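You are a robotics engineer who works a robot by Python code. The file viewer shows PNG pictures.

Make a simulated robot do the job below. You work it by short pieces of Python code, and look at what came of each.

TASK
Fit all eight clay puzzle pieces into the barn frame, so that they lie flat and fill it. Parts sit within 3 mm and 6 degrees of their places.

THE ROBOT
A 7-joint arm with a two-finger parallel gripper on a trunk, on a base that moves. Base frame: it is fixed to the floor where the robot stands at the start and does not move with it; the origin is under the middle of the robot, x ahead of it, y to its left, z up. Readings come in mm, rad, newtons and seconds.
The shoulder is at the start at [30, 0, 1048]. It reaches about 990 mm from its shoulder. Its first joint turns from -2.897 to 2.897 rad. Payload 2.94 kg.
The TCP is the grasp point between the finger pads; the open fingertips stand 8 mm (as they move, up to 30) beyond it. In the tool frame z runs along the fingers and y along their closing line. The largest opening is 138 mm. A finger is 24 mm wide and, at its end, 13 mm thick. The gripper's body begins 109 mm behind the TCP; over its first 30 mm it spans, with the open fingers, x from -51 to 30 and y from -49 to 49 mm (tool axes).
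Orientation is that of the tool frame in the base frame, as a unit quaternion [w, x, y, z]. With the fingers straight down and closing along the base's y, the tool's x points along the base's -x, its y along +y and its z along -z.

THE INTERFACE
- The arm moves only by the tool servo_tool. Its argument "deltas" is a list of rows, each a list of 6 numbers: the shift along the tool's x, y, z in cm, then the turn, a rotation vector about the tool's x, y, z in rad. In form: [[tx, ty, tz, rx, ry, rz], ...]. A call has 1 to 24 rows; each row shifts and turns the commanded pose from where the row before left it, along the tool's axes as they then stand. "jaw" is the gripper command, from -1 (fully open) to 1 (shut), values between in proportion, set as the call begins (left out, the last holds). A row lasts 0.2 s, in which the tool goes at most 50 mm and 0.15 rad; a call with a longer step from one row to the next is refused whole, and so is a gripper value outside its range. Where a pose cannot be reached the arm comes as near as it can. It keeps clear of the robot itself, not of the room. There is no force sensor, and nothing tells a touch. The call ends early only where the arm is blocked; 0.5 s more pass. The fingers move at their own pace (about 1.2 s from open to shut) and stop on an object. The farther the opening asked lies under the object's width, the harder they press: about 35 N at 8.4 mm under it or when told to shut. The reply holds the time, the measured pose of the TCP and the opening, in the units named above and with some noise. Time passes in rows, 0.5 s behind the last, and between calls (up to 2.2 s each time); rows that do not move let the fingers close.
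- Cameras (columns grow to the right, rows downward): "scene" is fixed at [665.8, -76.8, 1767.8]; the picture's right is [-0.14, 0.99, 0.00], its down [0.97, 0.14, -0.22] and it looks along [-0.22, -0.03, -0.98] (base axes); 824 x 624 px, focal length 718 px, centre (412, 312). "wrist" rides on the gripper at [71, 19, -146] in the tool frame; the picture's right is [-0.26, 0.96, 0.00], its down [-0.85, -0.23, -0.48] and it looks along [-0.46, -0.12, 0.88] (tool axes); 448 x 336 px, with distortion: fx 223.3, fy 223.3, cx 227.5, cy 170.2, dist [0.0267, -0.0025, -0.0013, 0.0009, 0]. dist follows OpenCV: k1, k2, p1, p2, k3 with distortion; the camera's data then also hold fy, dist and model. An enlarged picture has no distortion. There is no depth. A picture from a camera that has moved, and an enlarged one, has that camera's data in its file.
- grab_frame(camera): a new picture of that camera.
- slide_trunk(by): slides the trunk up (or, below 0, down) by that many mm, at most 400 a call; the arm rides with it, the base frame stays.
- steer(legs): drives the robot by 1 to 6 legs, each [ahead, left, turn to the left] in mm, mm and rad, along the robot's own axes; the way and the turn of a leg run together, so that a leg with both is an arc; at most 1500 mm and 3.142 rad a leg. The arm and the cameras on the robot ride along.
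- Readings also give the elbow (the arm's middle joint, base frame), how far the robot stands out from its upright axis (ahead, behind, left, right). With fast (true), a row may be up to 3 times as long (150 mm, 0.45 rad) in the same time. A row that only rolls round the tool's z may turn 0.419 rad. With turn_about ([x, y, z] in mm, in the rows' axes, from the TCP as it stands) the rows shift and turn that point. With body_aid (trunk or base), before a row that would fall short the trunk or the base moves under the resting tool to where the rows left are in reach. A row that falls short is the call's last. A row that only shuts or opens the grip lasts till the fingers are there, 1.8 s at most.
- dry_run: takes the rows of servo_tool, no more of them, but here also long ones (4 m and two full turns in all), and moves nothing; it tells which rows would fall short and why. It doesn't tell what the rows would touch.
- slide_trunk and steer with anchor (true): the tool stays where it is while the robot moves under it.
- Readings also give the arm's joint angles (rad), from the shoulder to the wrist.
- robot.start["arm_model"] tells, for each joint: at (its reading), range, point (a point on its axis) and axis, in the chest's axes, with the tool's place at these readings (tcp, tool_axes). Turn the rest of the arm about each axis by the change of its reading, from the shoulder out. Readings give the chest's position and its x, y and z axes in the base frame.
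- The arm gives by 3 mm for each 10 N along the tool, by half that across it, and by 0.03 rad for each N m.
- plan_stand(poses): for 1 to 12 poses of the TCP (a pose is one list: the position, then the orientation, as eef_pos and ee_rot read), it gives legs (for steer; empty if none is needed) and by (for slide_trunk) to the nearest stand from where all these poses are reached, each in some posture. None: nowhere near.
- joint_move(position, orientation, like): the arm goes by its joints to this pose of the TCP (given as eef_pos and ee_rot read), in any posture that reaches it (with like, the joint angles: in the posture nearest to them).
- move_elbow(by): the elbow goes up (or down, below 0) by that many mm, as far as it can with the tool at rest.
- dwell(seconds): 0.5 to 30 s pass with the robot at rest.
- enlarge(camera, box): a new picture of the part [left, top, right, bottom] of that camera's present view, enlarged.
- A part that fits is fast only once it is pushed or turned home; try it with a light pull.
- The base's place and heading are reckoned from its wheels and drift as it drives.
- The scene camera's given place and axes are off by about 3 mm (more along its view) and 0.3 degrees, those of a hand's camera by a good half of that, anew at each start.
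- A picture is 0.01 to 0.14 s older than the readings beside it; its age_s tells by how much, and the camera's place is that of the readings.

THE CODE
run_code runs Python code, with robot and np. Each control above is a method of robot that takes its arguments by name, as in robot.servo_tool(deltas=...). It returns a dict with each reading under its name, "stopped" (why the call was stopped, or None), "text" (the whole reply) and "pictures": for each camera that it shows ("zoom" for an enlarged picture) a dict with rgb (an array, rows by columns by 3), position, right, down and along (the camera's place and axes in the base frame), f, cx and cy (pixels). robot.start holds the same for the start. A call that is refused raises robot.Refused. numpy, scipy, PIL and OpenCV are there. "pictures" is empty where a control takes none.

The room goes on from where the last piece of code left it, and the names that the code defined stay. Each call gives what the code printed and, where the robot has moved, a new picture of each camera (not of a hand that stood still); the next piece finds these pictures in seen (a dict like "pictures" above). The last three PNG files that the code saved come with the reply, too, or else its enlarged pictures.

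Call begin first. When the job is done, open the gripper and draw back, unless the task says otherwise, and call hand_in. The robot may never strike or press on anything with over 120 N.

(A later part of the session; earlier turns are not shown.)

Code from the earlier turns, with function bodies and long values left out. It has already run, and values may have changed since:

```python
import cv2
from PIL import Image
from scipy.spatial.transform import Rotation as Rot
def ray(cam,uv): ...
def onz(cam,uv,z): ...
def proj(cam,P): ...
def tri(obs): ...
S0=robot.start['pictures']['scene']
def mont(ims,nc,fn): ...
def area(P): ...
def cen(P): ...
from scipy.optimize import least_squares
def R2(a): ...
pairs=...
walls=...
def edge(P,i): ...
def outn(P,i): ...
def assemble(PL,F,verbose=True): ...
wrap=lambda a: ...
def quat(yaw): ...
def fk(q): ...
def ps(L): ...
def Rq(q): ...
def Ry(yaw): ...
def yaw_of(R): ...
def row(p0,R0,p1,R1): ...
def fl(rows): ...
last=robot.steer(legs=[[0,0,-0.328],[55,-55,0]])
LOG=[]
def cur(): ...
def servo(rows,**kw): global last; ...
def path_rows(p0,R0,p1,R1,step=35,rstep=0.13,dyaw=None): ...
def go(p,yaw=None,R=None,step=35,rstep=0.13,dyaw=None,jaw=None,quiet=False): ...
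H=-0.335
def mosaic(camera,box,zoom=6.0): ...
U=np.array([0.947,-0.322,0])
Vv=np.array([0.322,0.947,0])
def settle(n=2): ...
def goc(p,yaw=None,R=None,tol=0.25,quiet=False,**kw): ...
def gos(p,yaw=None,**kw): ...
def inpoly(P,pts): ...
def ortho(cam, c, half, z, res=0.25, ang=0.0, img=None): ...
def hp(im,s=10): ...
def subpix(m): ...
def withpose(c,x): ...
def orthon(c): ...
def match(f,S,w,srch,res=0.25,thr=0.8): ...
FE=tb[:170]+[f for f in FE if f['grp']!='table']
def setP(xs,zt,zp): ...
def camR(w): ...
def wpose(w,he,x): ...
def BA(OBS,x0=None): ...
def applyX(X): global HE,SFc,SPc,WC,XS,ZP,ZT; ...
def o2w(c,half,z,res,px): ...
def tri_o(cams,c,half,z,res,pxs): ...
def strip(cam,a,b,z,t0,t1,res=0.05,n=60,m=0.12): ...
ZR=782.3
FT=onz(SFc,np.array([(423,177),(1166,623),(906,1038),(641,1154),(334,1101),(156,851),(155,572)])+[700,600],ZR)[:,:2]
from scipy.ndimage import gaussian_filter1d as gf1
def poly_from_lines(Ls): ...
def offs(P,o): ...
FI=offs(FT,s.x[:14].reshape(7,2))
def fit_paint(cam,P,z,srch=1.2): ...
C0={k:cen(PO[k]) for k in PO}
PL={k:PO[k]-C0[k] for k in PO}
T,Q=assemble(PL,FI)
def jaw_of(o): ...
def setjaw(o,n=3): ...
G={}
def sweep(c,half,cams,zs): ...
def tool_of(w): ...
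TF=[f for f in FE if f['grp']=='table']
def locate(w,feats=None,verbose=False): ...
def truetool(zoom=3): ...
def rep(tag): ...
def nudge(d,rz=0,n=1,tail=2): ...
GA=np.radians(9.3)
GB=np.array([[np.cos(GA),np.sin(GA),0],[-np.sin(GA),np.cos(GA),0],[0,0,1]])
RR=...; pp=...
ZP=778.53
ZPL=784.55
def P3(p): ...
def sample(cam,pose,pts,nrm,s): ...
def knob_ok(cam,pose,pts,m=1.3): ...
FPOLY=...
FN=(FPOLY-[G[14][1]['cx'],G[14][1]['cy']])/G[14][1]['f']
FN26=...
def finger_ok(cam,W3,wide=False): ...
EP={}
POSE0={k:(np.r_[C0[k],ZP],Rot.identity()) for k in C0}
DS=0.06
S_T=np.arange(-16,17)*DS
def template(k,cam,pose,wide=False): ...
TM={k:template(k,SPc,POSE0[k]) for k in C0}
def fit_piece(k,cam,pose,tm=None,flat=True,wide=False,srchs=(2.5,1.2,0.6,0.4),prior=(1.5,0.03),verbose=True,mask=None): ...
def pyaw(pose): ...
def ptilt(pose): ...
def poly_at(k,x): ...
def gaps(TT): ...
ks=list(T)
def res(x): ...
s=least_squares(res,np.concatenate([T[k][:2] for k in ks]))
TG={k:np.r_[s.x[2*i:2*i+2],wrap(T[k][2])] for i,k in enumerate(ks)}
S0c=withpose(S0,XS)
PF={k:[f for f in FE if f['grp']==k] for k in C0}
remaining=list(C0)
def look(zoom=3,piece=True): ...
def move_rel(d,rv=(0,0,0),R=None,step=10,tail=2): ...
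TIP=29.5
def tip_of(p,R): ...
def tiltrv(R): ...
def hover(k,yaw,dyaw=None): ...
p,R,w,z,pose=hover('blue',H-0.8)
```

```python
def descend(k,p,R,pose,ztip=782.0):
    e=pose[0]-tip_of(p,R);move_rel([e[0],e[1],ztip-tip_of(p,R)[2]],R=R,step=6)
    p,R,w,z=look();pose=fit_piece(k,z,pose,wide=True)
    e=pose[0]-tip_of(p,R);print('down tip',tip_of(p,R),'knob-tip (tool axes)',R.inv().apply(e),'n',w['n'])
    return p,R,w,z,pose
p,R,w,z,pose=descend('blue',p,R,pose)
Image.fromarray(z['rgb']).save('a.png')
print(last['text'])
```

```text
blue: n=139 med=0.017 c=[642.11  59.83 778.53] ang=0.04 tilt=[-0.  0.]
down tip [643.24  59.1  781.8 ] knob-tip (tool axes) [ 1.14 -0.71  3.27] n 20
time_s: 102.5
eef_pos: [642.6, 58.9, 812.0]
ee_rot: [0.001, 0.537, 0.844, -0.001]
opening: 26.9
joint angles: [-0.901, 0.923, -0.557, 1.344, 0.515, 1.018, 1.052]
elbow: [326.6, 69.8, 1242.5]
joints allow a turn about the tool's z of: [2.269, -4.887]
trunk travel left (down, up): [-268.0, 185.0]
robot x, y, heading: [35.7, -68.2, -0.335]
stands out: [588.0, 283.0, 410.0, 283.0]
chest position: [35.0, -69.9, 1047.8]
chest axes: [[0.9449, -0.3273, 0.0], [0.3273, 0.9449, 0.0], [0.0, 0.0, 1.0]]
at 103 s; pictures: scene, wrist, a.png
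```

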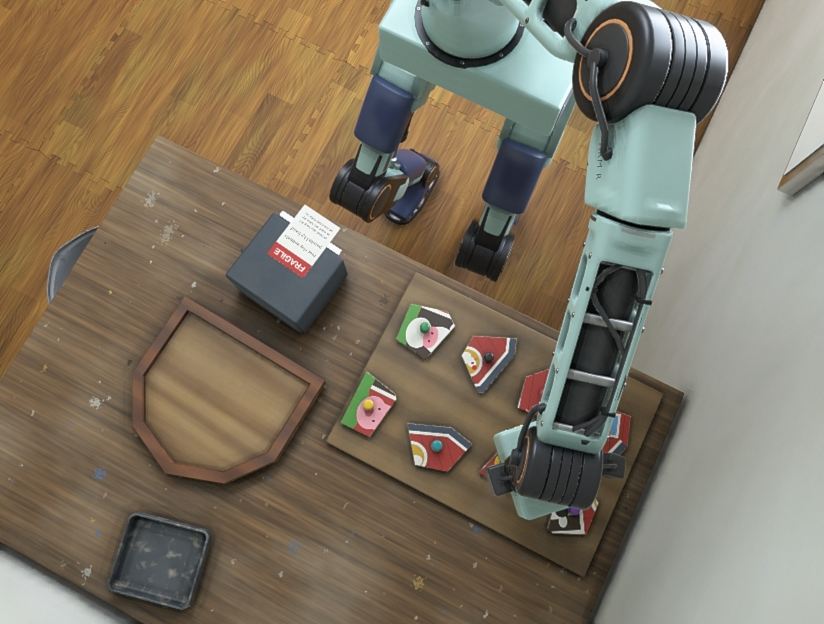

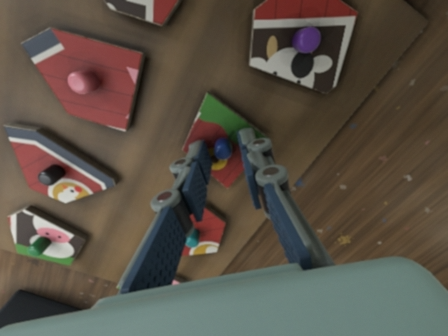

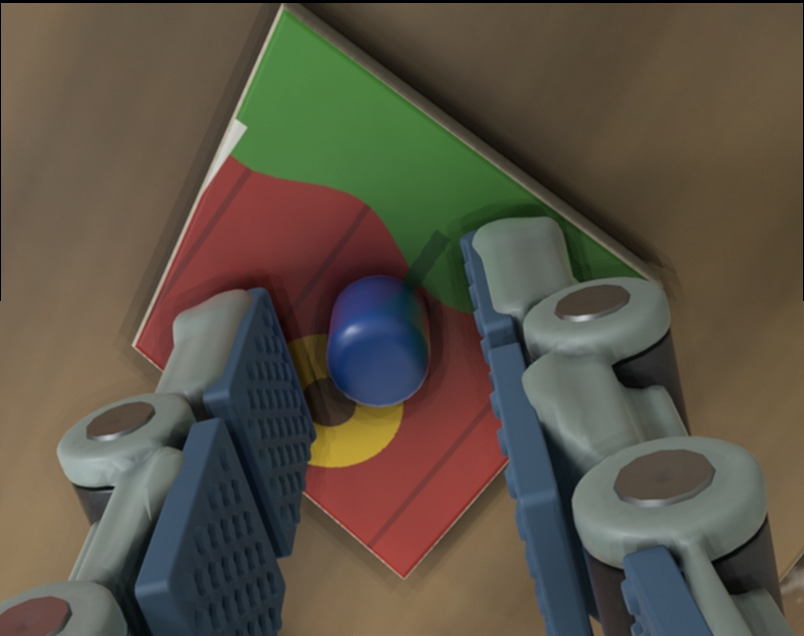

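```python
def look_held(k,rel,tm,verbose=True):
    p,R,w,z=look()
    pose=(p+R.apply(rel[0]),R*rel[1])
    pose=fit_piece(k,z,pose,tm=tm,flat=False,srchs=(2.0,1.0,0.5,0.4),verbose=verbose)
    rel2=(R.inv().apply(pose[0]-p),R.inv()*pose[1])
    if verbose: print('  in hand',rel2[0],'change',rel2[0]-rel[0],np.degrees((rel2[1]*rel[1].inv()).as_rotvec()),'open',last['opening'],'n',w['n'])
    return p,R,w,z,pose,rel2
def grasp(k,pose,o=11.5):
    if k in remaining: remaining.remove(k)
    print('opening',setjaw(o,4))
    p,R,w,z=look();pose=fit_piece(k,z,pose)
    tm=template(k,z,pose);rel=(R.inv().apply(pose[0]-p),R.inv()*pose[1]);print('  rel',rel[0],tm[2].sum())
    move_rel([0,0,12],R=R,step=4)
    p,R,w,z2,pose,rel=look_held(k,rel,tm)
    mont([z['rgb'],z2['rgb']],2,'a.png')
    return pose,rel,tm
pose,rel,tm=grasp('blue',pose)
```

```text
opening 14.2
  blue: n=167 med=0.022 c=[642.68  60.07 778.53] ang=0.02 tilt=[-0.  0.]
  rel [ 1.13 -0.15 32.73] 172
  blue: n=165 med=0.008 c=[642.71  61.13 778.64] ang=1.11 tilt=[ 0.07 -0.33]
  in hand [ 1.55  0.33 44.41] change [ 0.42  0.48 11.67] [-0.35 -0.08 -1.08] open 11.2 n 19
at 106 s; pictures: scene, wrist, a.png
```

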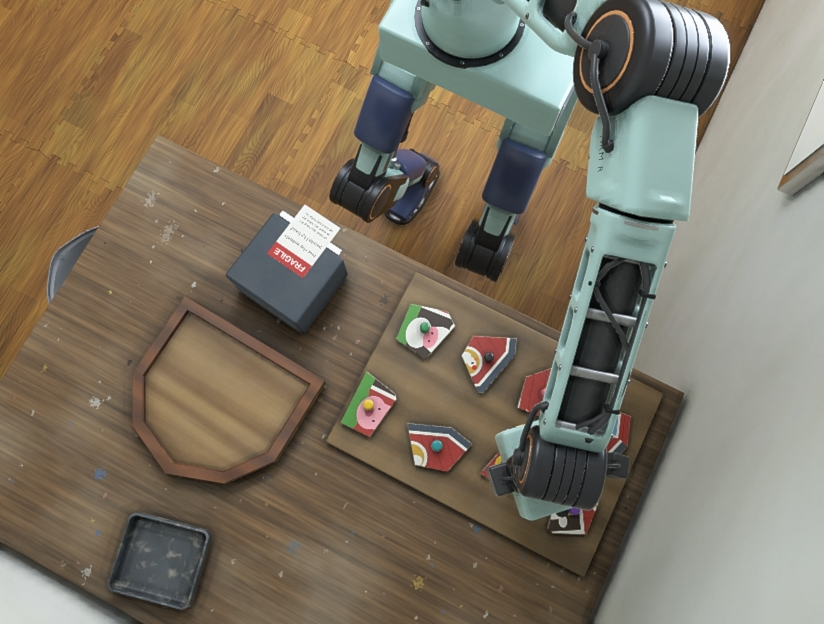

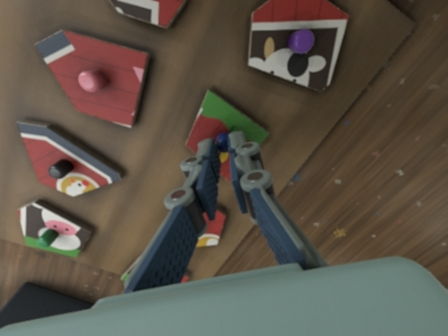

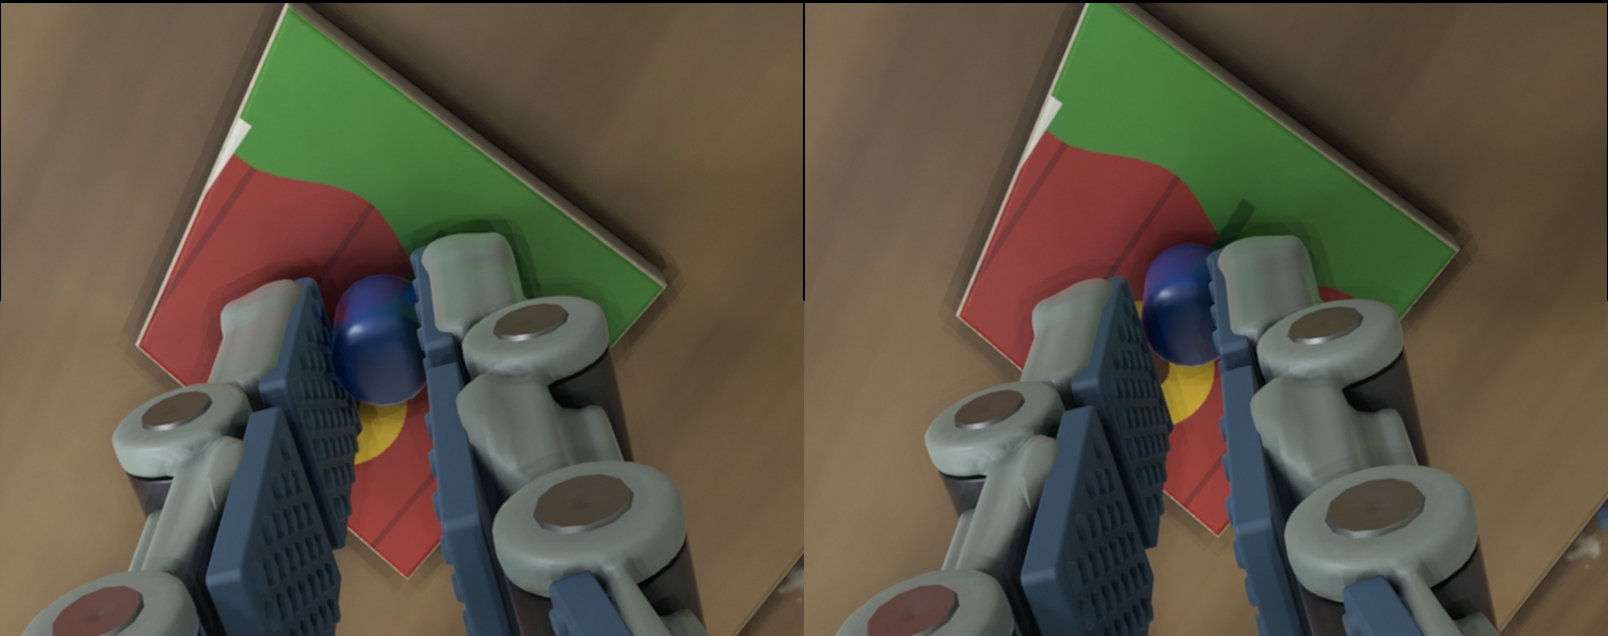

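```python
print([(l['time_s'],l['opening'],l['eef_pos'][2]) for l in LOG[-7:]])
setjaw(27)
p,R,w,z=look();pose=fit_piece('blue',z,(np.r_[pose[0][:2],ZP],Rot.from_euler('z',pyaw(pose))),wide=True)
p,R,w,z,pose=descend('blue',p,R,pose,781.0)
k='blue'
print('opening',setjaw(9.5,4));settle(3);print(last['opening'])
p,R,w,z=look();pose=fit_piece(k,z,pose)
tm=template(k,z,pose);rel=(R.inv().apply(pose[0]-p),R.inv()*pose[1]);print('  rel',rel[0],tm[2].sum())
move_rel([0,0,3],R=R,step=1.5)
p,R,w,z2,pose,rel=look_held(k,rel,tm)
mont([z['rgb'],z2['rgb']],2,'a.png')
```

```text
[(102.2, 26.9, 811.9), (102.5, 26.9, 812.0), (103.9, 14.2, 811.9), (104.2, 14.2, 811.9), (105.3, 11.2, 823.3), (105.5, 11.2, 823.5), (105.8, 11.2, 823.4)]
  blue: n=167 med=0.018 c=[642.7   61.09 778.53] ang=1.08 tilt=[-0.  0.]
  blue: n=137 med=0.019 c=[642.69  61.1  778.53] ang=1.07 tilt=[-0.  0.]
down tip [642.96  61.01 781.3 ] knob-tip (tool axes) [ 0.18 -0.21  2.77] n 19
opening 14.1
14.1
  blue: n=162 med=0.021 c=[642.67  61.13 778.53] ang=1.09 tilt=[-0.  0.]
  rel [ 0.37 -0.15 32.35] 169
  blue: n=168 med=0.003 c=[642.61  61.11 781.09] ang=1.10 tilt=[ 0.04 -0.  ]
  in hand [ 0.37 -0.16 32.36] change [-0.   -0.    0.01] [-0.01  0.01 -0.01] open 14.1 n 19
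at 113 s; pictures: scene, wrist, a.png
```

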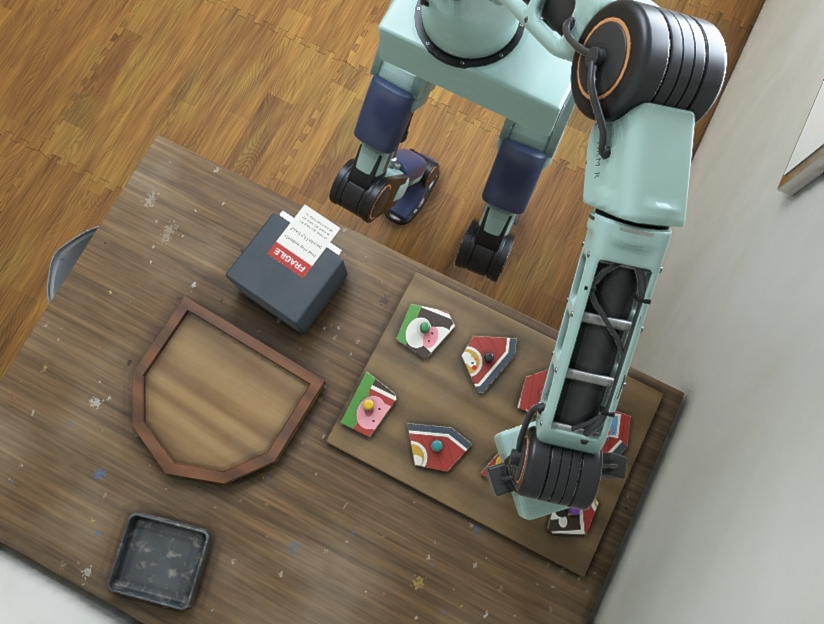

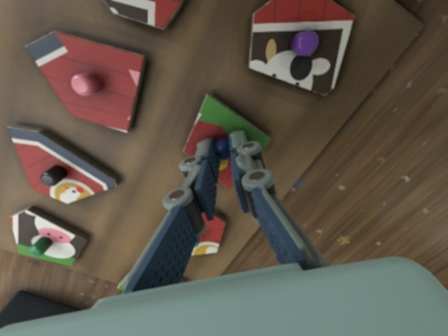

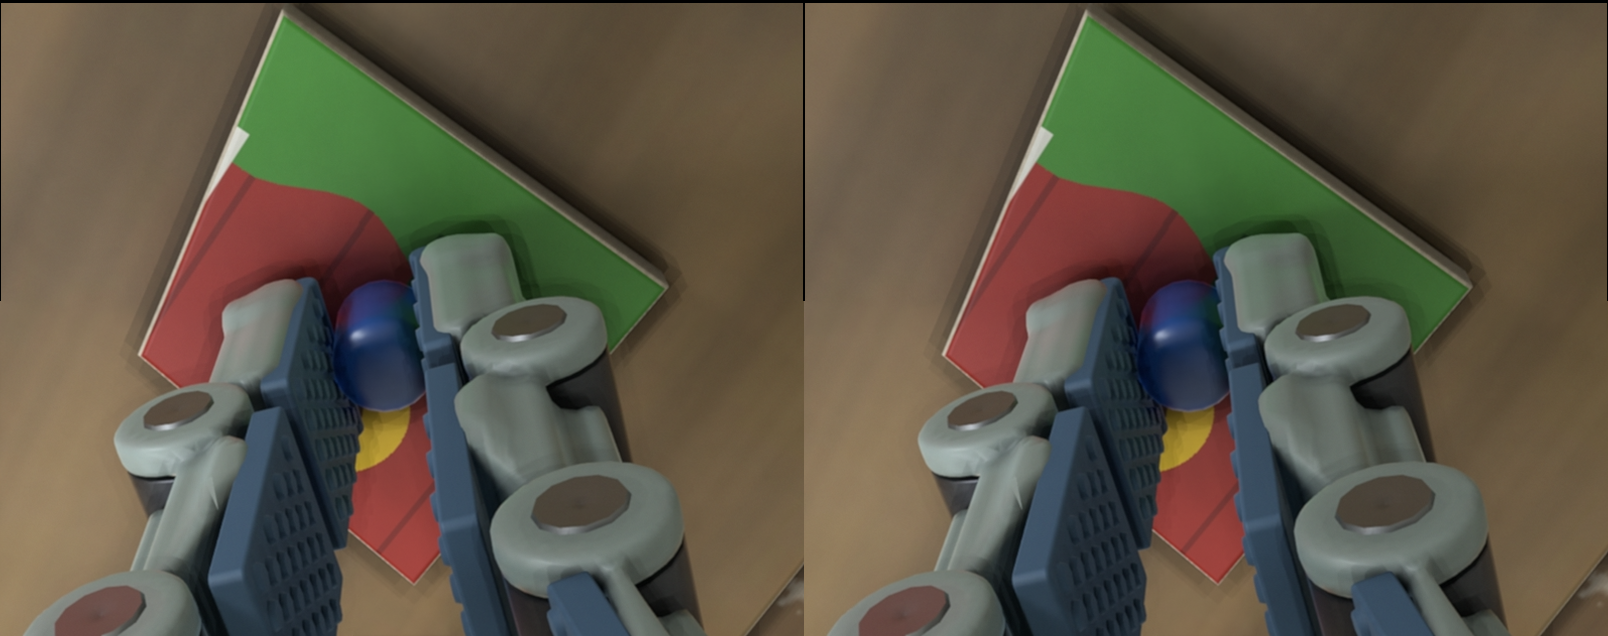

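```python
last=robot.dwell(seconds=3)
p,R,w,z2,pose,rel=look_held(k,rel,tm)
dz=R.inv().apply([0,0,1])/10
servo([[*(dz*7),0,0,0],[0]*6,[*(dz*-5),0,0,0],[0]*6,[*(dz*5),0,0,0]]);settle(2)
p,R,w,z2,pose,rel=look_held(k,rel,tm)
Image.fromarray(z2['rgb']).save('a.png')
```

```text
blue: n=168 med=0.004 c=[642.61  61.09 781.06] ang=1.10 tilt=[0. 0.]
  in hand [ 0.36 -0.16 32.37] change [-0. -0.  0.] [ 0.02 -0.03 -0.01] open 14.1 n 19
  blue: n=167 med=0.005 c=[642.74  60.96 789.21] ang=1.12 tilt=[ 0.   -0.02]
  in hand [ 0.36 -0.18 32.37] change [ 0.   -0.02 -0.  ] [-0.02 -0.   -0.01] open 14.1 n 20
at 117 s; pictures: scene, wrist, a.png
```

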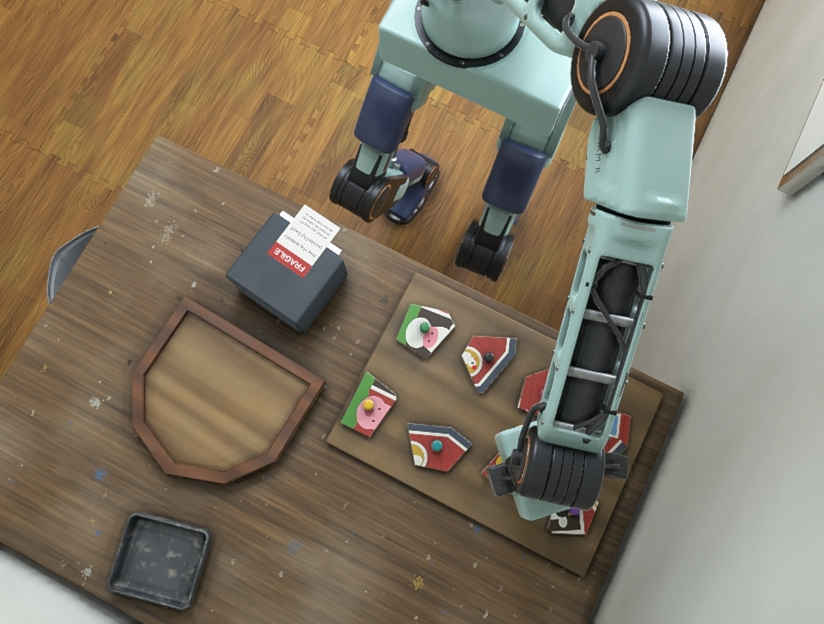

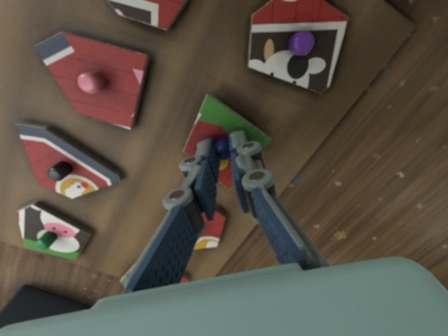

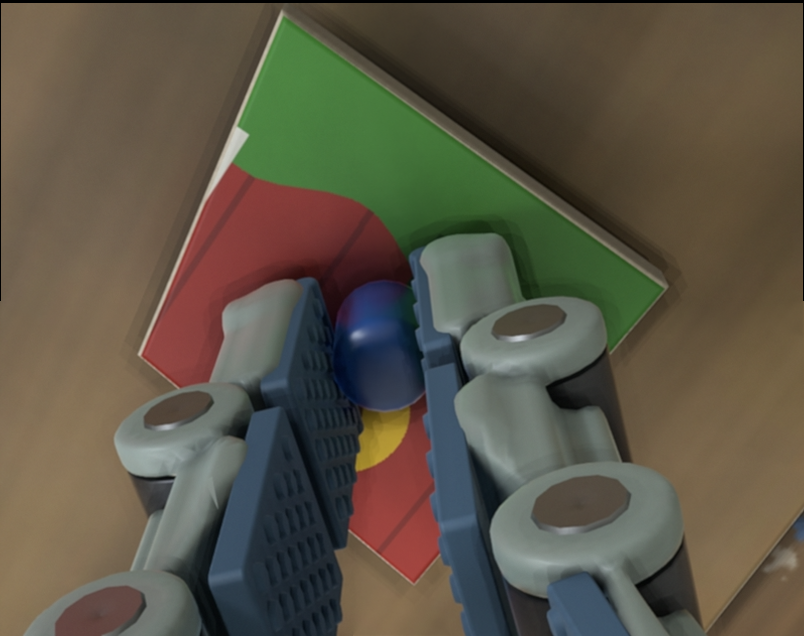

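```python
PLACED={}
def tool_for(rel,c,ang):
    Rp=Rot.from_euler('z',ang);R=Rp*rel[1].inv();return np.array(c)-R.apply(rel[0]),R
def clear(k,pose):
    TT=dict(PLACED);TT[k]=np.r_[pose[0][:2],pyaw(pose)];gp,gw=gaps(TT)
    o={(a if b==k else b):v for (a,b),v in gp.items() if k in(a,b)};o.update({f'w{j}':v for (a,j),v in gw.items() if a==k})
    return o
def fmt(o): return ' '.join(f'{a}:{v[0]:.2f},{v[1]:.2f}' for a,v in o.items())
def carry(k,rel,tgt,via=((620,-200),)):
    p,R=cur();go([p[0],p[1],853],R=R,step=8,quiet=True);settle(1)
    pt,Rt=tool_for(rel,[*tgt[:2],ZPL+14],tgt[2])
    y0=H+wrap(yaw_of(cur()[1])-H);y1=H+wrap(yaw_of(Rt)-H)
    for v in via[:-1]:
        go([*v,853],y0,step=15,quiet=True);settle(1)
    go([*via[-1],853],y0,step=18,quiet=True);settle(1)
    go([*pt[:2],853],R=Rt,dyaw=y1-y0,step=15,rstep=0.1,quiet=True);settle(2)
    print('carried',last['eef_pos'],last['opening'],last['joint angles'])
    if last['opening']<13: raise RuntimeError('lost piece')
    gos(pt,R=Rt,step=6,quiet=True)
def align(k,rel,tm,tgt,ztop,tol=0.62,iters=6,first=None):
    for it in range(iters):
        p,R,w,z,pose,rel=first if (it==0 and first) else look_held(k,rel,tm)
        e=np.r_[tgt[:2],ztop]-pose[0];ea=wrap(tgt[2]-pyaw(pose));tl=-np.radians(ptilt(pose));eg=GB@e
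        print(f'  err grid {eg} ang {np.degrees(ea):.2f} | ',fmt(clear(k,pose)))
        rv=np.r_[np.where(np.abs(tl)>np.radians(0.42),tl,0),ea if abs(ea)>np.radians(0.3) else 0]
        if it==iters-1 or(np.abs(eg[:2]).max()<tol and abs(e[2])<1.3 and not rv.any()): break
        if rv.any():
            e=e-np.cross(rv,pose[0]-p);eg=GB@e
        d=np.where(np.abs(eg)>[tol,tol,1.3],np.round(eg),0)
        move_rel(d@GB,rv,R,step=3)
    return p,R,w,z,pose,rel
def overlay(k,z,pose,fn='a.png',w=None):
    im=z['rgb'].copy()
    if w is not None: mont([im,w['rgb']],2,fn)
    else: Image.fromarray(im).save(fn)
carry(k,rel,TG[k])
st=align(k,rel,tm,TG[k],ZPL+12);p,R,w,z,pose,rel=st
overlay(k,z,pose,w=w)
```

```text
carried [585.3, -268.2, 855.6] 14.1 [-0.148, 0.696, -0.237, 1.518, 0.188, 0.955, -0.967]
  blue: n=135 med=0.008 c=[ 583.55 -266.46  797.43] ang=94.08 tilt=[-0.1   0.04]
  in hand [ 0.34 -0.17 32.47] change [-0.02  0.01  0.1 ] [-0.03  0.05 -0.05] open 14.1 n 17
  err grid [ 1.1  -0.59 -0.88] ang -0.13 |  w0:-0.55,-0.78 w1:0.81,0.61
  blue: n=136 med=0.007 c=[ 584.54 -266.31  797.35] ang=94.08 tilt=[-0.13 -0.07]
  in hand [ 0.34 -0.17 32.45] change [-0.   -0.   -0.02] [ 0.04 -0.07 -0.01] open 14.1 n 17
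  err grid [ 0.1  -0.57 -0.8 ] ang -0.14 |  w0:0.31,0.07 w1:0.30,0.10
at 130 s; pictures: scene, wrist
```

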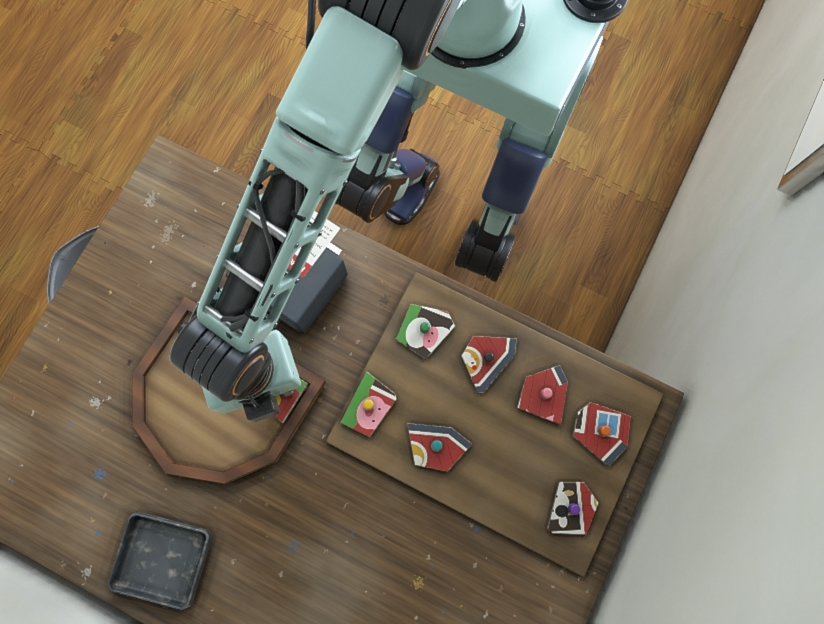

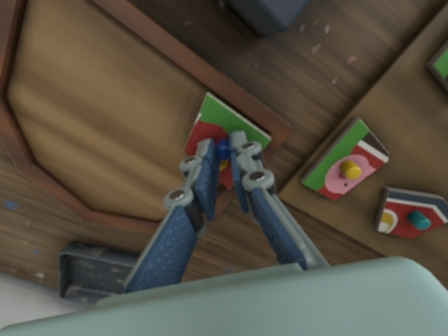

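```python
def step(k,rel,tm,d,R,rz=0,stepmm=2.5):
    move_rel(np.array(d,float)@GB,(0,0,np.radians(rz)),R,step=stepmm)
    st=look_held(k,rel,tm);pose=st[4]
    print('  to target (grid)',GB@(np.r_[TG[k][:2],ZPL]-pose[0]),f'ang {np.degrees(wrap(TG[k][2]-pyaw(pose))):.2f} |',fmt(clear(k,pose)))
    return st
p,R,w,z,pose,rel=step(k,rel,tm,(0,-1,-11),R)
mont([z['rgb'],w['rgb']],2,'b.png')
```

```text
blue: n=134 med=0.007 c=[ 584.82 -267.18  786.6 ] ang=94.08 tilt=[-0.12 -0.01]
  in hand [ 0.34 -0.17 32.49] change [-0.   -0.    0.05] [-0.05  0.09 -0.01] open 14.1 n 17
  to target (grid) [-0.04  0.33 -2.05] ang -0.14 | w0:0.91,0.67 w1:0.99,0.79
at 132 s; pictures: scene, wrist
```

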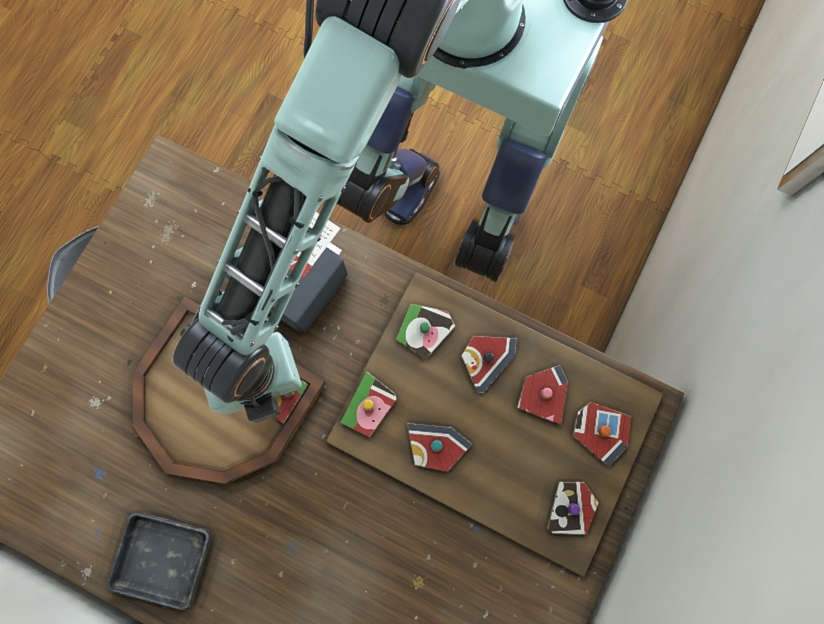

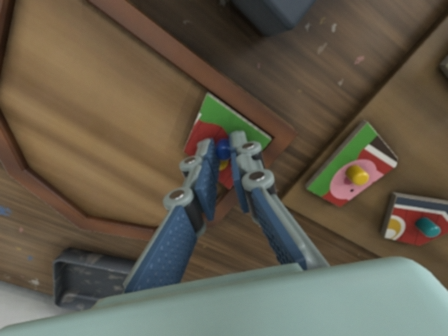

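```python
p,R,w,z,pose,rel=step(k,rel,tm,(0,0.7,-2),R,stepmm=1)
Image.fromarray(z['rgb']).save('b.png')
```

```text
blue: n=135 med=0.008 c=[ 584.94 -267.24  784.33] ang=94.10 tilt=[-0.07 -0.07]
  in hand [ 0.32 -0.17 32.5 ] change [-0.01  0.    0.01] [-0.02 -0.1  -0.01] open 14.1 n 16
  to target (grid) [-0.15  0.41  0.22] ang -0.15 | w0:1.05,0.79 w1:1.01,0.79
at 134 s; pictures: scene, wrist, b.png
```

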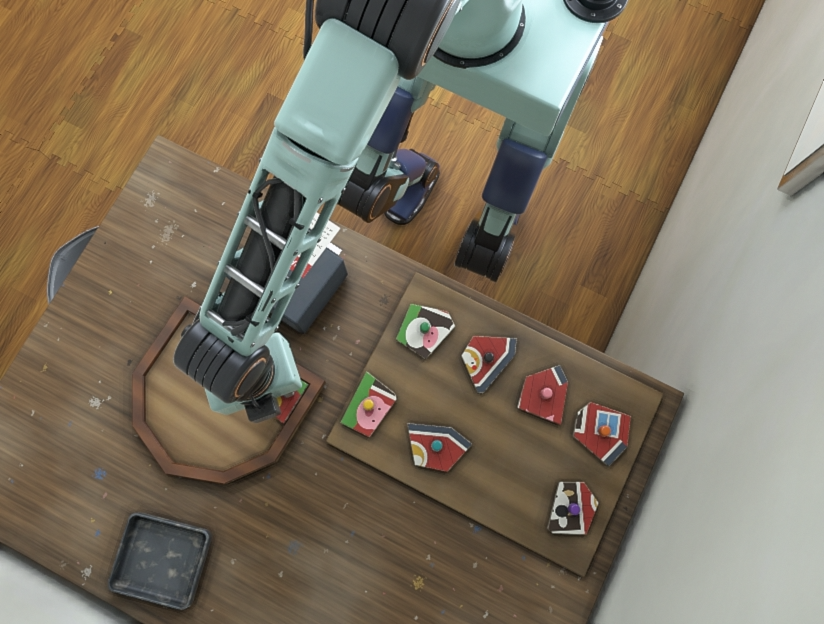

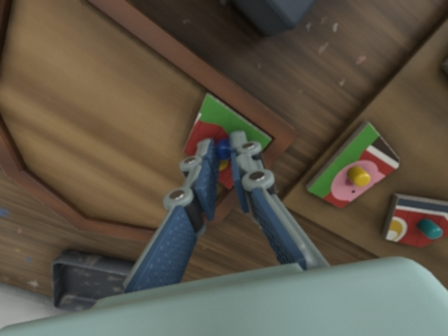

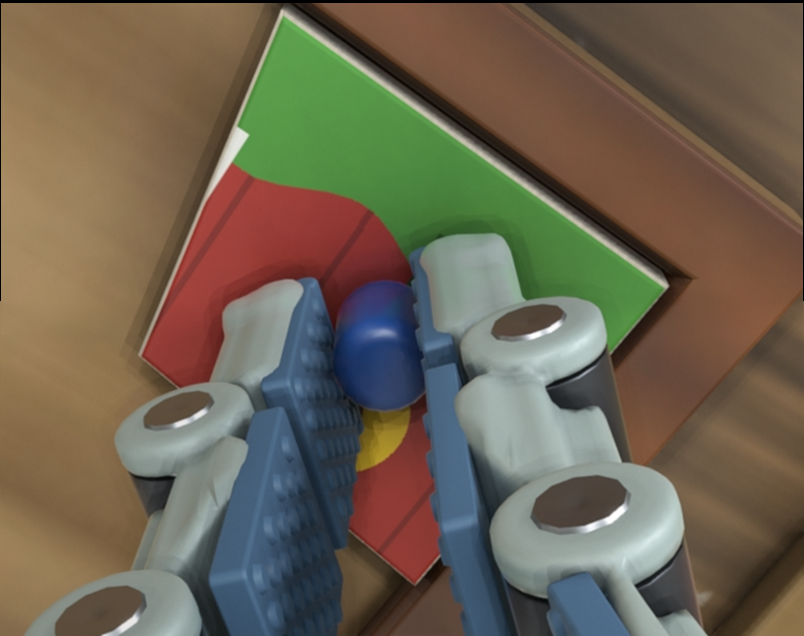

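```python
p,R,w,z,pose,rel=step(k,rel,tm,(0,0.6,-0.4),R,stepmm=1)
```

```text
blue: n=136 med=0.008 c=[ 583.98 -267.33  784.34] ang=94.11 tilt=[-0.08 -0.13]
  in hand [ 0.32 -0.18 32.51] change [-0.   -0.    0.01] [ 0.02 -0.02 -0.01] open 14.1 n 16
  to target (grid) [0.82 0.34 0.21] ang -0.16 | w0:0.20,-0.07 w1:1.46,1.24
at 135 s; pictures: scene, wrist, 1057_zoom.png, 1058_zoom.png, 1059_zoom.png
```

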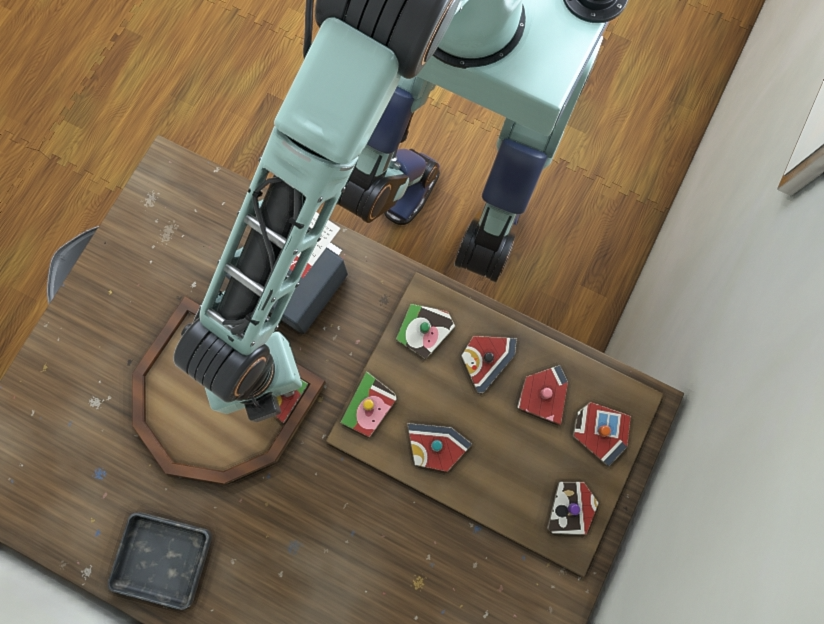

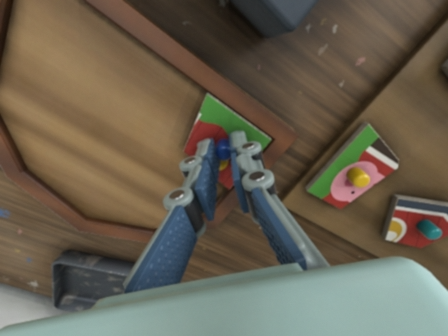

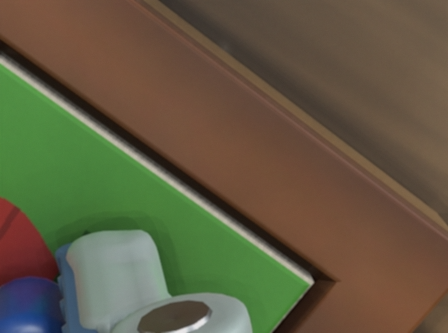

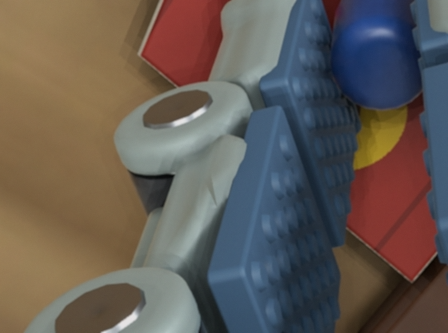

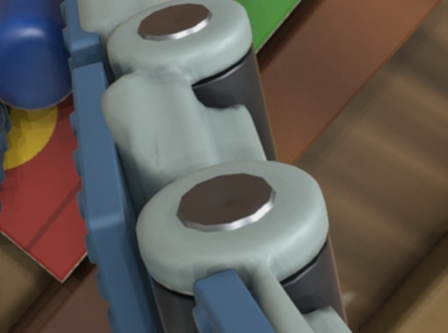

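```python
p,R,w,z,pose,rel=step(k,rel,tm,(0.6,0.7,0),R,stepmm=1)
Image.fromarray(z['rgb']).save('b.png')
```

```text
blue: n=133 med=0.007 c=[ 584.62 -266.62  784.55] ang=94.12 tilt=[-0.21 -0.18]
  in hand [ 0.32 -0.18 32.48] change [ 0.   -0.   -0.04] [ 0.   -0.05 -0.02] open 14.1 n 17
  to target (grid) [ 0.07 -0.26  0.  ] ang -0.18 | w0:0.52,0.24 w1:0.57,0.32
at 136 s; pictures: scene, wrist, b.png
```

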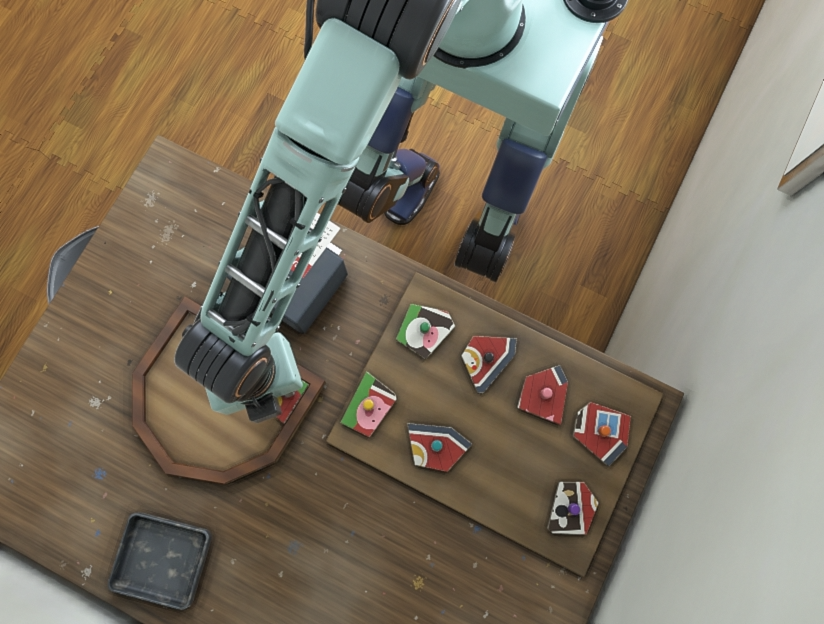

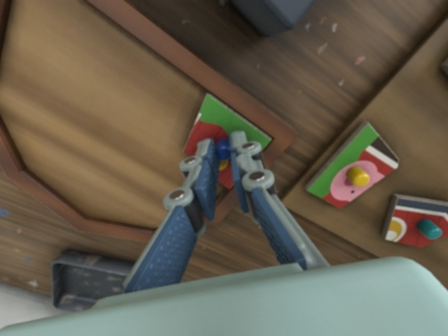

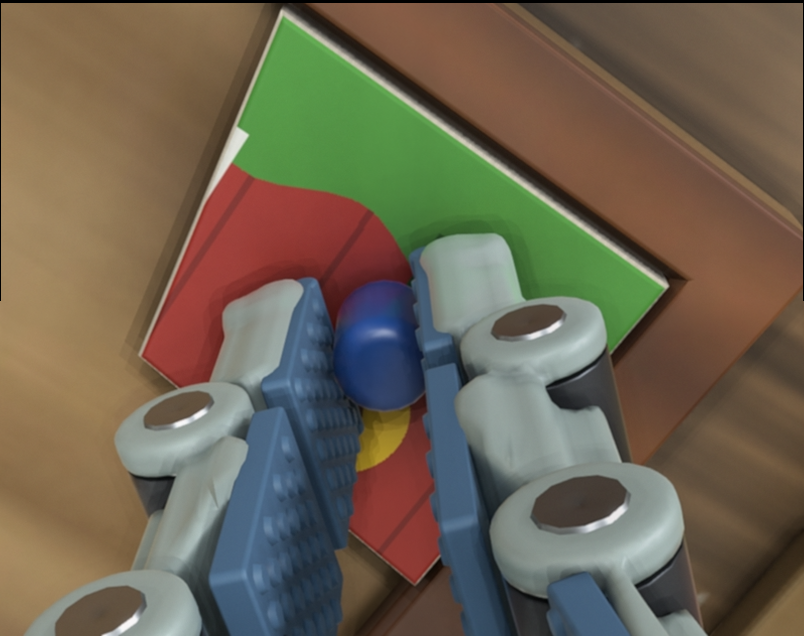

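```python
def release(k,pose):
    setjaw(26,4)
    p,R,w,z=look()
    pose=fit_piece(k,z,(np.r_[pose[0][:2],ZPL],Rot.from_euler('z',pyaw(pose))),wide=True)
    PLACED[k]=np.r_[pose[0][:2],pyaw(pose)];print('released',fmt(clear(k,pose)))
    move_rel([0,0,20],R=R,step=5,tail=0);p,R=cur();go([p[0],p[1],870],R=R,step=15,quiet=True);settle(1)
FOUT=None
def frame_check(S):
    # shift of the rim's edges against the first picture
    A=[];b=[];cf=cen(FT)
    for i in range(7):
        a,b_=edge(FT,i);n=outn(FT,i)
        for s0,s1 in((0.1,0.45),(0.55,0.9)):
            aa,bb=a+s0*(b_-a),a+s1*(b_-a)
            t0=strip(SFc,aa,bb,ZR,10,17,0.05,40,0)[0].mean(0);t1=strip(S,aa,bb,ZR,6,21,0.05,40,0)[0].mean(0)
            g0=np.gradient(gf1(t0,2,axis=0),axis=0);g1=np.gradient(gf1(t1,2,axis=0),axis=0)
            m=cv2.matchTemplate(g1.astype(np.float32),g0.astype(np.float32),cv2.TM_CCOEFF_NORMED).ravel()
            if m.max()>0.7:
                q=(aa+bb)/2-cf;A.append([*n,(n[1]*q[0]-n[0]*q[1])/100]);b.append((m.argmax()-80)*0.05)
    s=least_squares(lambda x:np.array(A)@x-b,np.zeros(3),loss='cauchy',f_scale=0.1)
    print('frame shift',s.x[:2],'turn deg',np.degrees(s.x[2]/100).round(2),len(b));return s.x
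def check(fn='b.png'):
    S=withpose(orthon(mosaic('scene',[120,285,340,490])),XS);frame_check(S)
    for k in PLACED:
        pose=fit_piece(k,S,(np.r_[PLACED[k][:2],ZPL],Rot.from_euler('z',PLACED[k][2])),verbose=False);PLACED[k]=np.r_[pose[0][:2],pyaw(pose)]
        print(k,'n',fit_piece.n,'med %.3f'%fit_piece.med,'off nominal',PLACED[k][:2]-T[k][:2],'%.2f deg'%np.degrees(wrap(PLACED[k][2]-T[k][2])))
    gp,gw=gaps(PLACED);print(fmt(gp));print(fmt(gw))
    Image.fromarray(ortho(S,cen(FI),(115,125),ZPL,0.22,ang=np.pi-0.392)).save(fn);return S
release(k,pose)
gos([600,-100,880],H,quiet=True);gos([590,40,880],H)
print(last['stands out'],np.array(last['eef_pos'])@Vv)
S=check()
```

```text
blue: n=101 med=0.013 c=[ 584.64 -266.62  784.55] ang=94.18 tilt=[-0.  0.]
released w0:0.57,0.23 w1:0.58,0.28
at [590.4  39.2 878.7] err [ 0.4 -0.8 -1.3] rot err deg [-0.21  0.15  0.08] open 26.1 q [-0.843, 0.646, -0.405, 1.571, 0.283, 0.984, 0.353]
[540.0, 283.0, 334.0, 283.0] 228.4509
frame shift [0. 0.] turn deg 0.0 14
blue n 439 med 0.013 off nominal [-0.59  1.15] 0.16 deg

('blue', 0):0.44,0.17 ('blue', 1):0.68,0.45
at 144 s; pictures: scene, wrist, b.png
```

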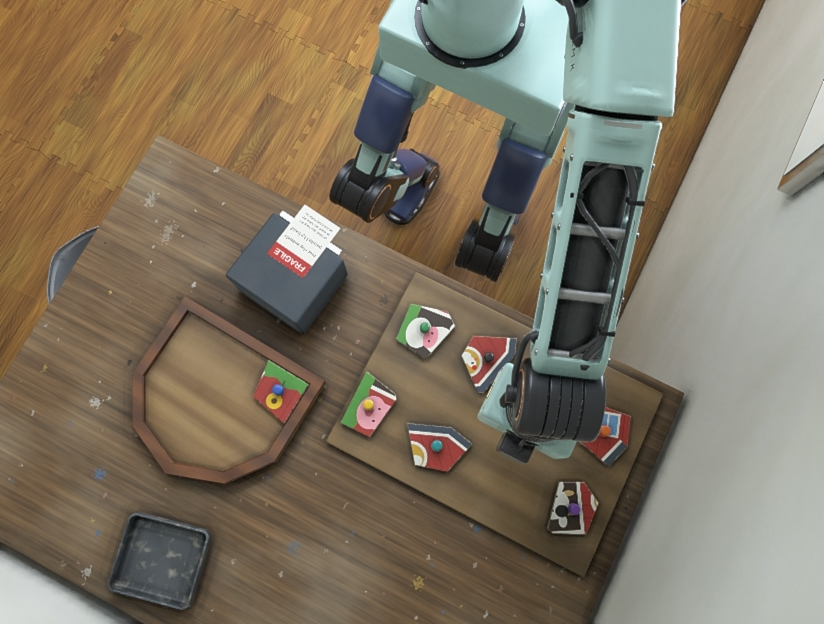

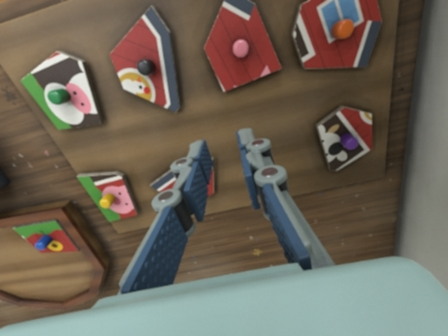

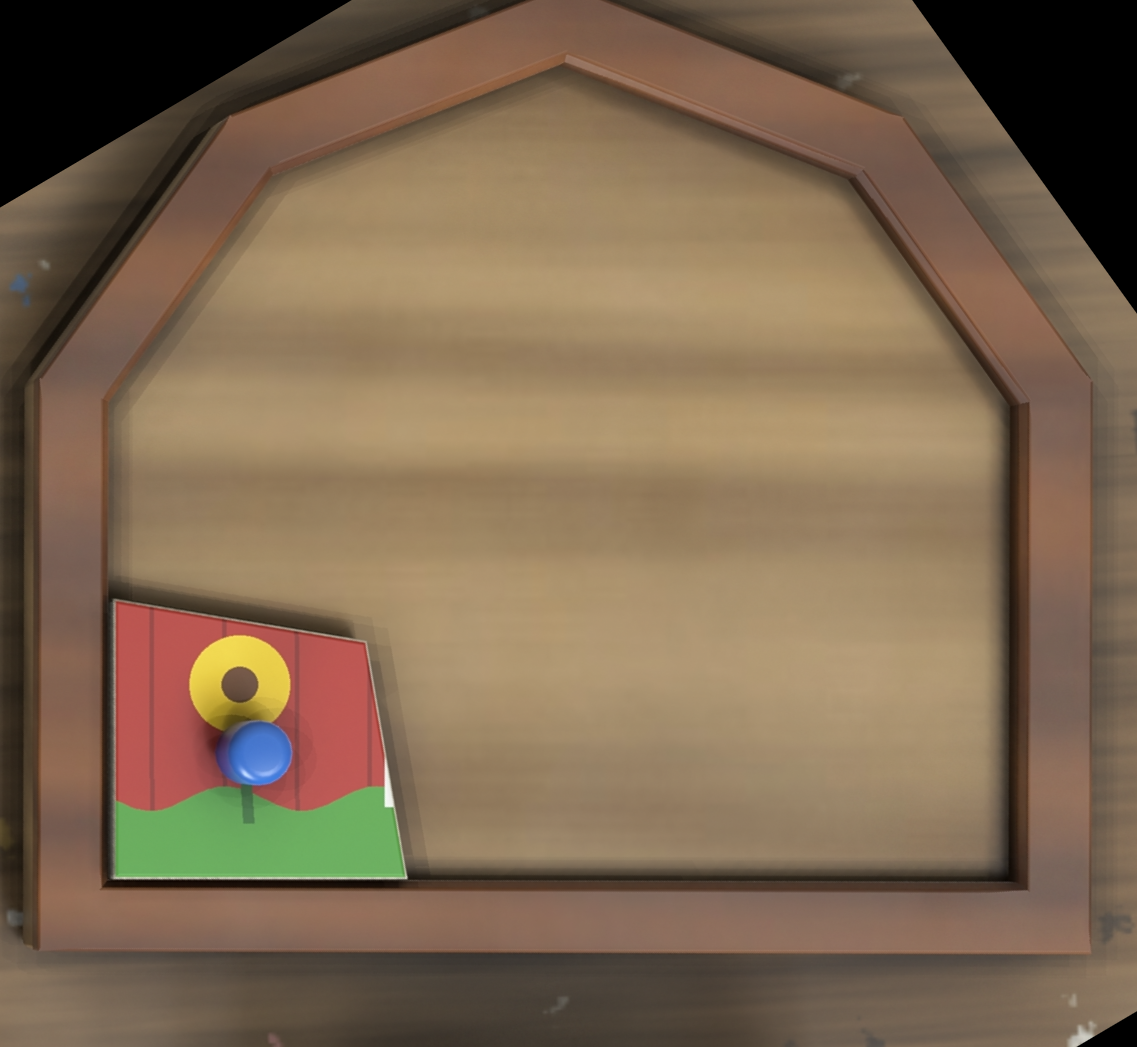

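```python
edgeL=onz(S0c,[(686,394),(590,620)],ZT)@Vv;print('table edge v',edgeL)
def leftv(): return np.array(last['robot x, y, heading'][:2])@Vv[:2]+last['stands out'][2]
for t in (0.5,0.8):
    gos([*(np.array([590,40])*(1-t)+C0['orange']*t),870],H,step=20,quiet=True);print(np.array(last['eef_pos'])@Vv,leftv(),np.array(last['elbow'])@Vv)
```

```text
table edge v [438.81 438.19]
289.3808 341.91 138.8604
327.2436 380.91 155.8835
at 148 s; pictures: scene, wrist
```

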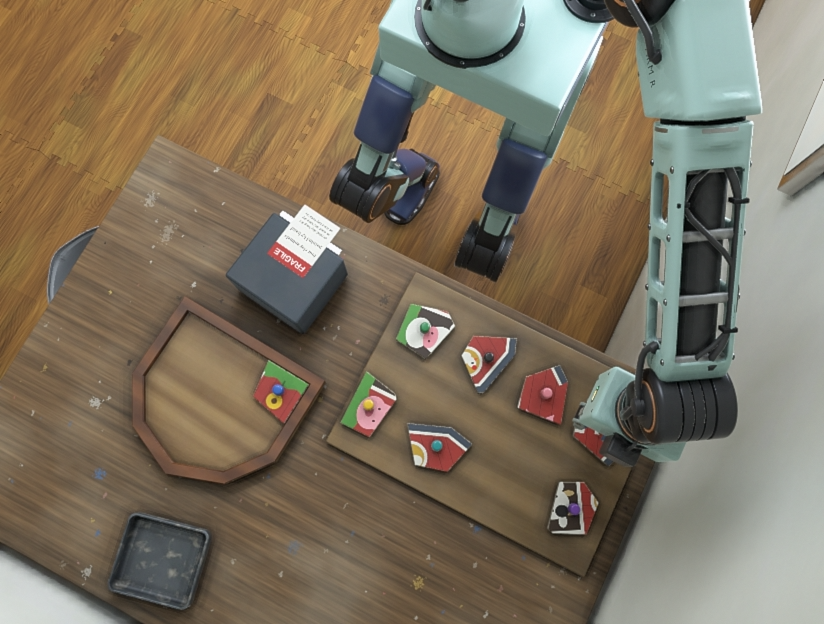

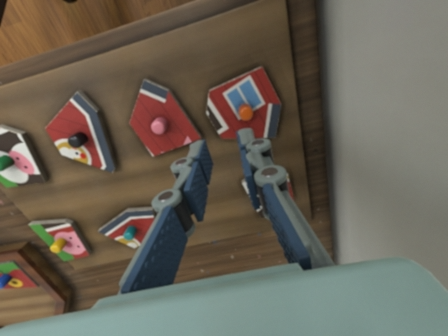

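```python
def pick(k,yaw,o=9.0):
    p,R,w,z,pose=hover(k,yaw)
    print('left v',leftv())
    p,R,w,z,pose=descend(k,p,R,pose,781.3)
    for it in range(2):
        e=pose[0]-tip_of(p,R);et=R.inv().apply(e)
        if abs(et[1])>1.2 or abs(et[0])>1.6 or not 1.5<et[2]<4.0: p,R,w,z,pose=descend(k,p,R,pose,781.3)
    if k in remaining: remaining.remove(k)
    setjaw(o,4);settle(3);print('opening',last['opening'])
    p,R,w,z=look();pose=fit_piece(k,z,pose)
    tm=template(k,z,pose);rel=(R.inv().apply(pose[0]-p),R.inv()*pose[1]);print('  rel',rel[0],tm[2].sum())
    move_rel([0,0,3],R=R,step=1.5);move_rel([0,0,5],R=R,step=5)
    p,R,w,z2,pose,rel2=look_held(k,rel,tm)
    mont([z['rgb'],z2['rgb']],2,'a.png')
    if np.linalg.norm(rel2[0]-rel[0])>0.5: raise RuntimeError('slipped')
    return pose,rel2,tm
k='orange'
pose,rel,tm=pick(k,H)
```

```text
orange: n=353 med=0.022 c=[576.19 175.67 778.53] ang=0.02 tilt=[-0.  0.]
hover tip [574.56 177.8  808.19] knob-tip [  1.62  -2.13 -29.66] tilt [-0.3   0.03  0.  ] n 12 open 26.1
left v 405.91
  orange: n=309 med=0.026 c=[576.19 175.69 778.53] ang=0.05 tilt=[-0.  0.]
down tip [577.53 175.89 780.87] knob-tip (tool axes) [ 1.2  -0.65  2.34] n 11
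opening 14.1
  orange: n=372 med=0.030 c=[576.34 176.14 778.53] ang=0.01 tilt=[-0.  0.]
  rel [ 1.19 -0.2  31.72] 369
  orange: n=369 med=0.003 c=[576.36 176.18 787.29] ang=0.01 tilt=[0.01 0.03]
  in hand [ 1.19 -0.2  31.72] change [0. 0. 0.] [-0.01  0.03  0.01] open 14.1 n 7
at 158 s; pictures: scene, wrist, a.png
```

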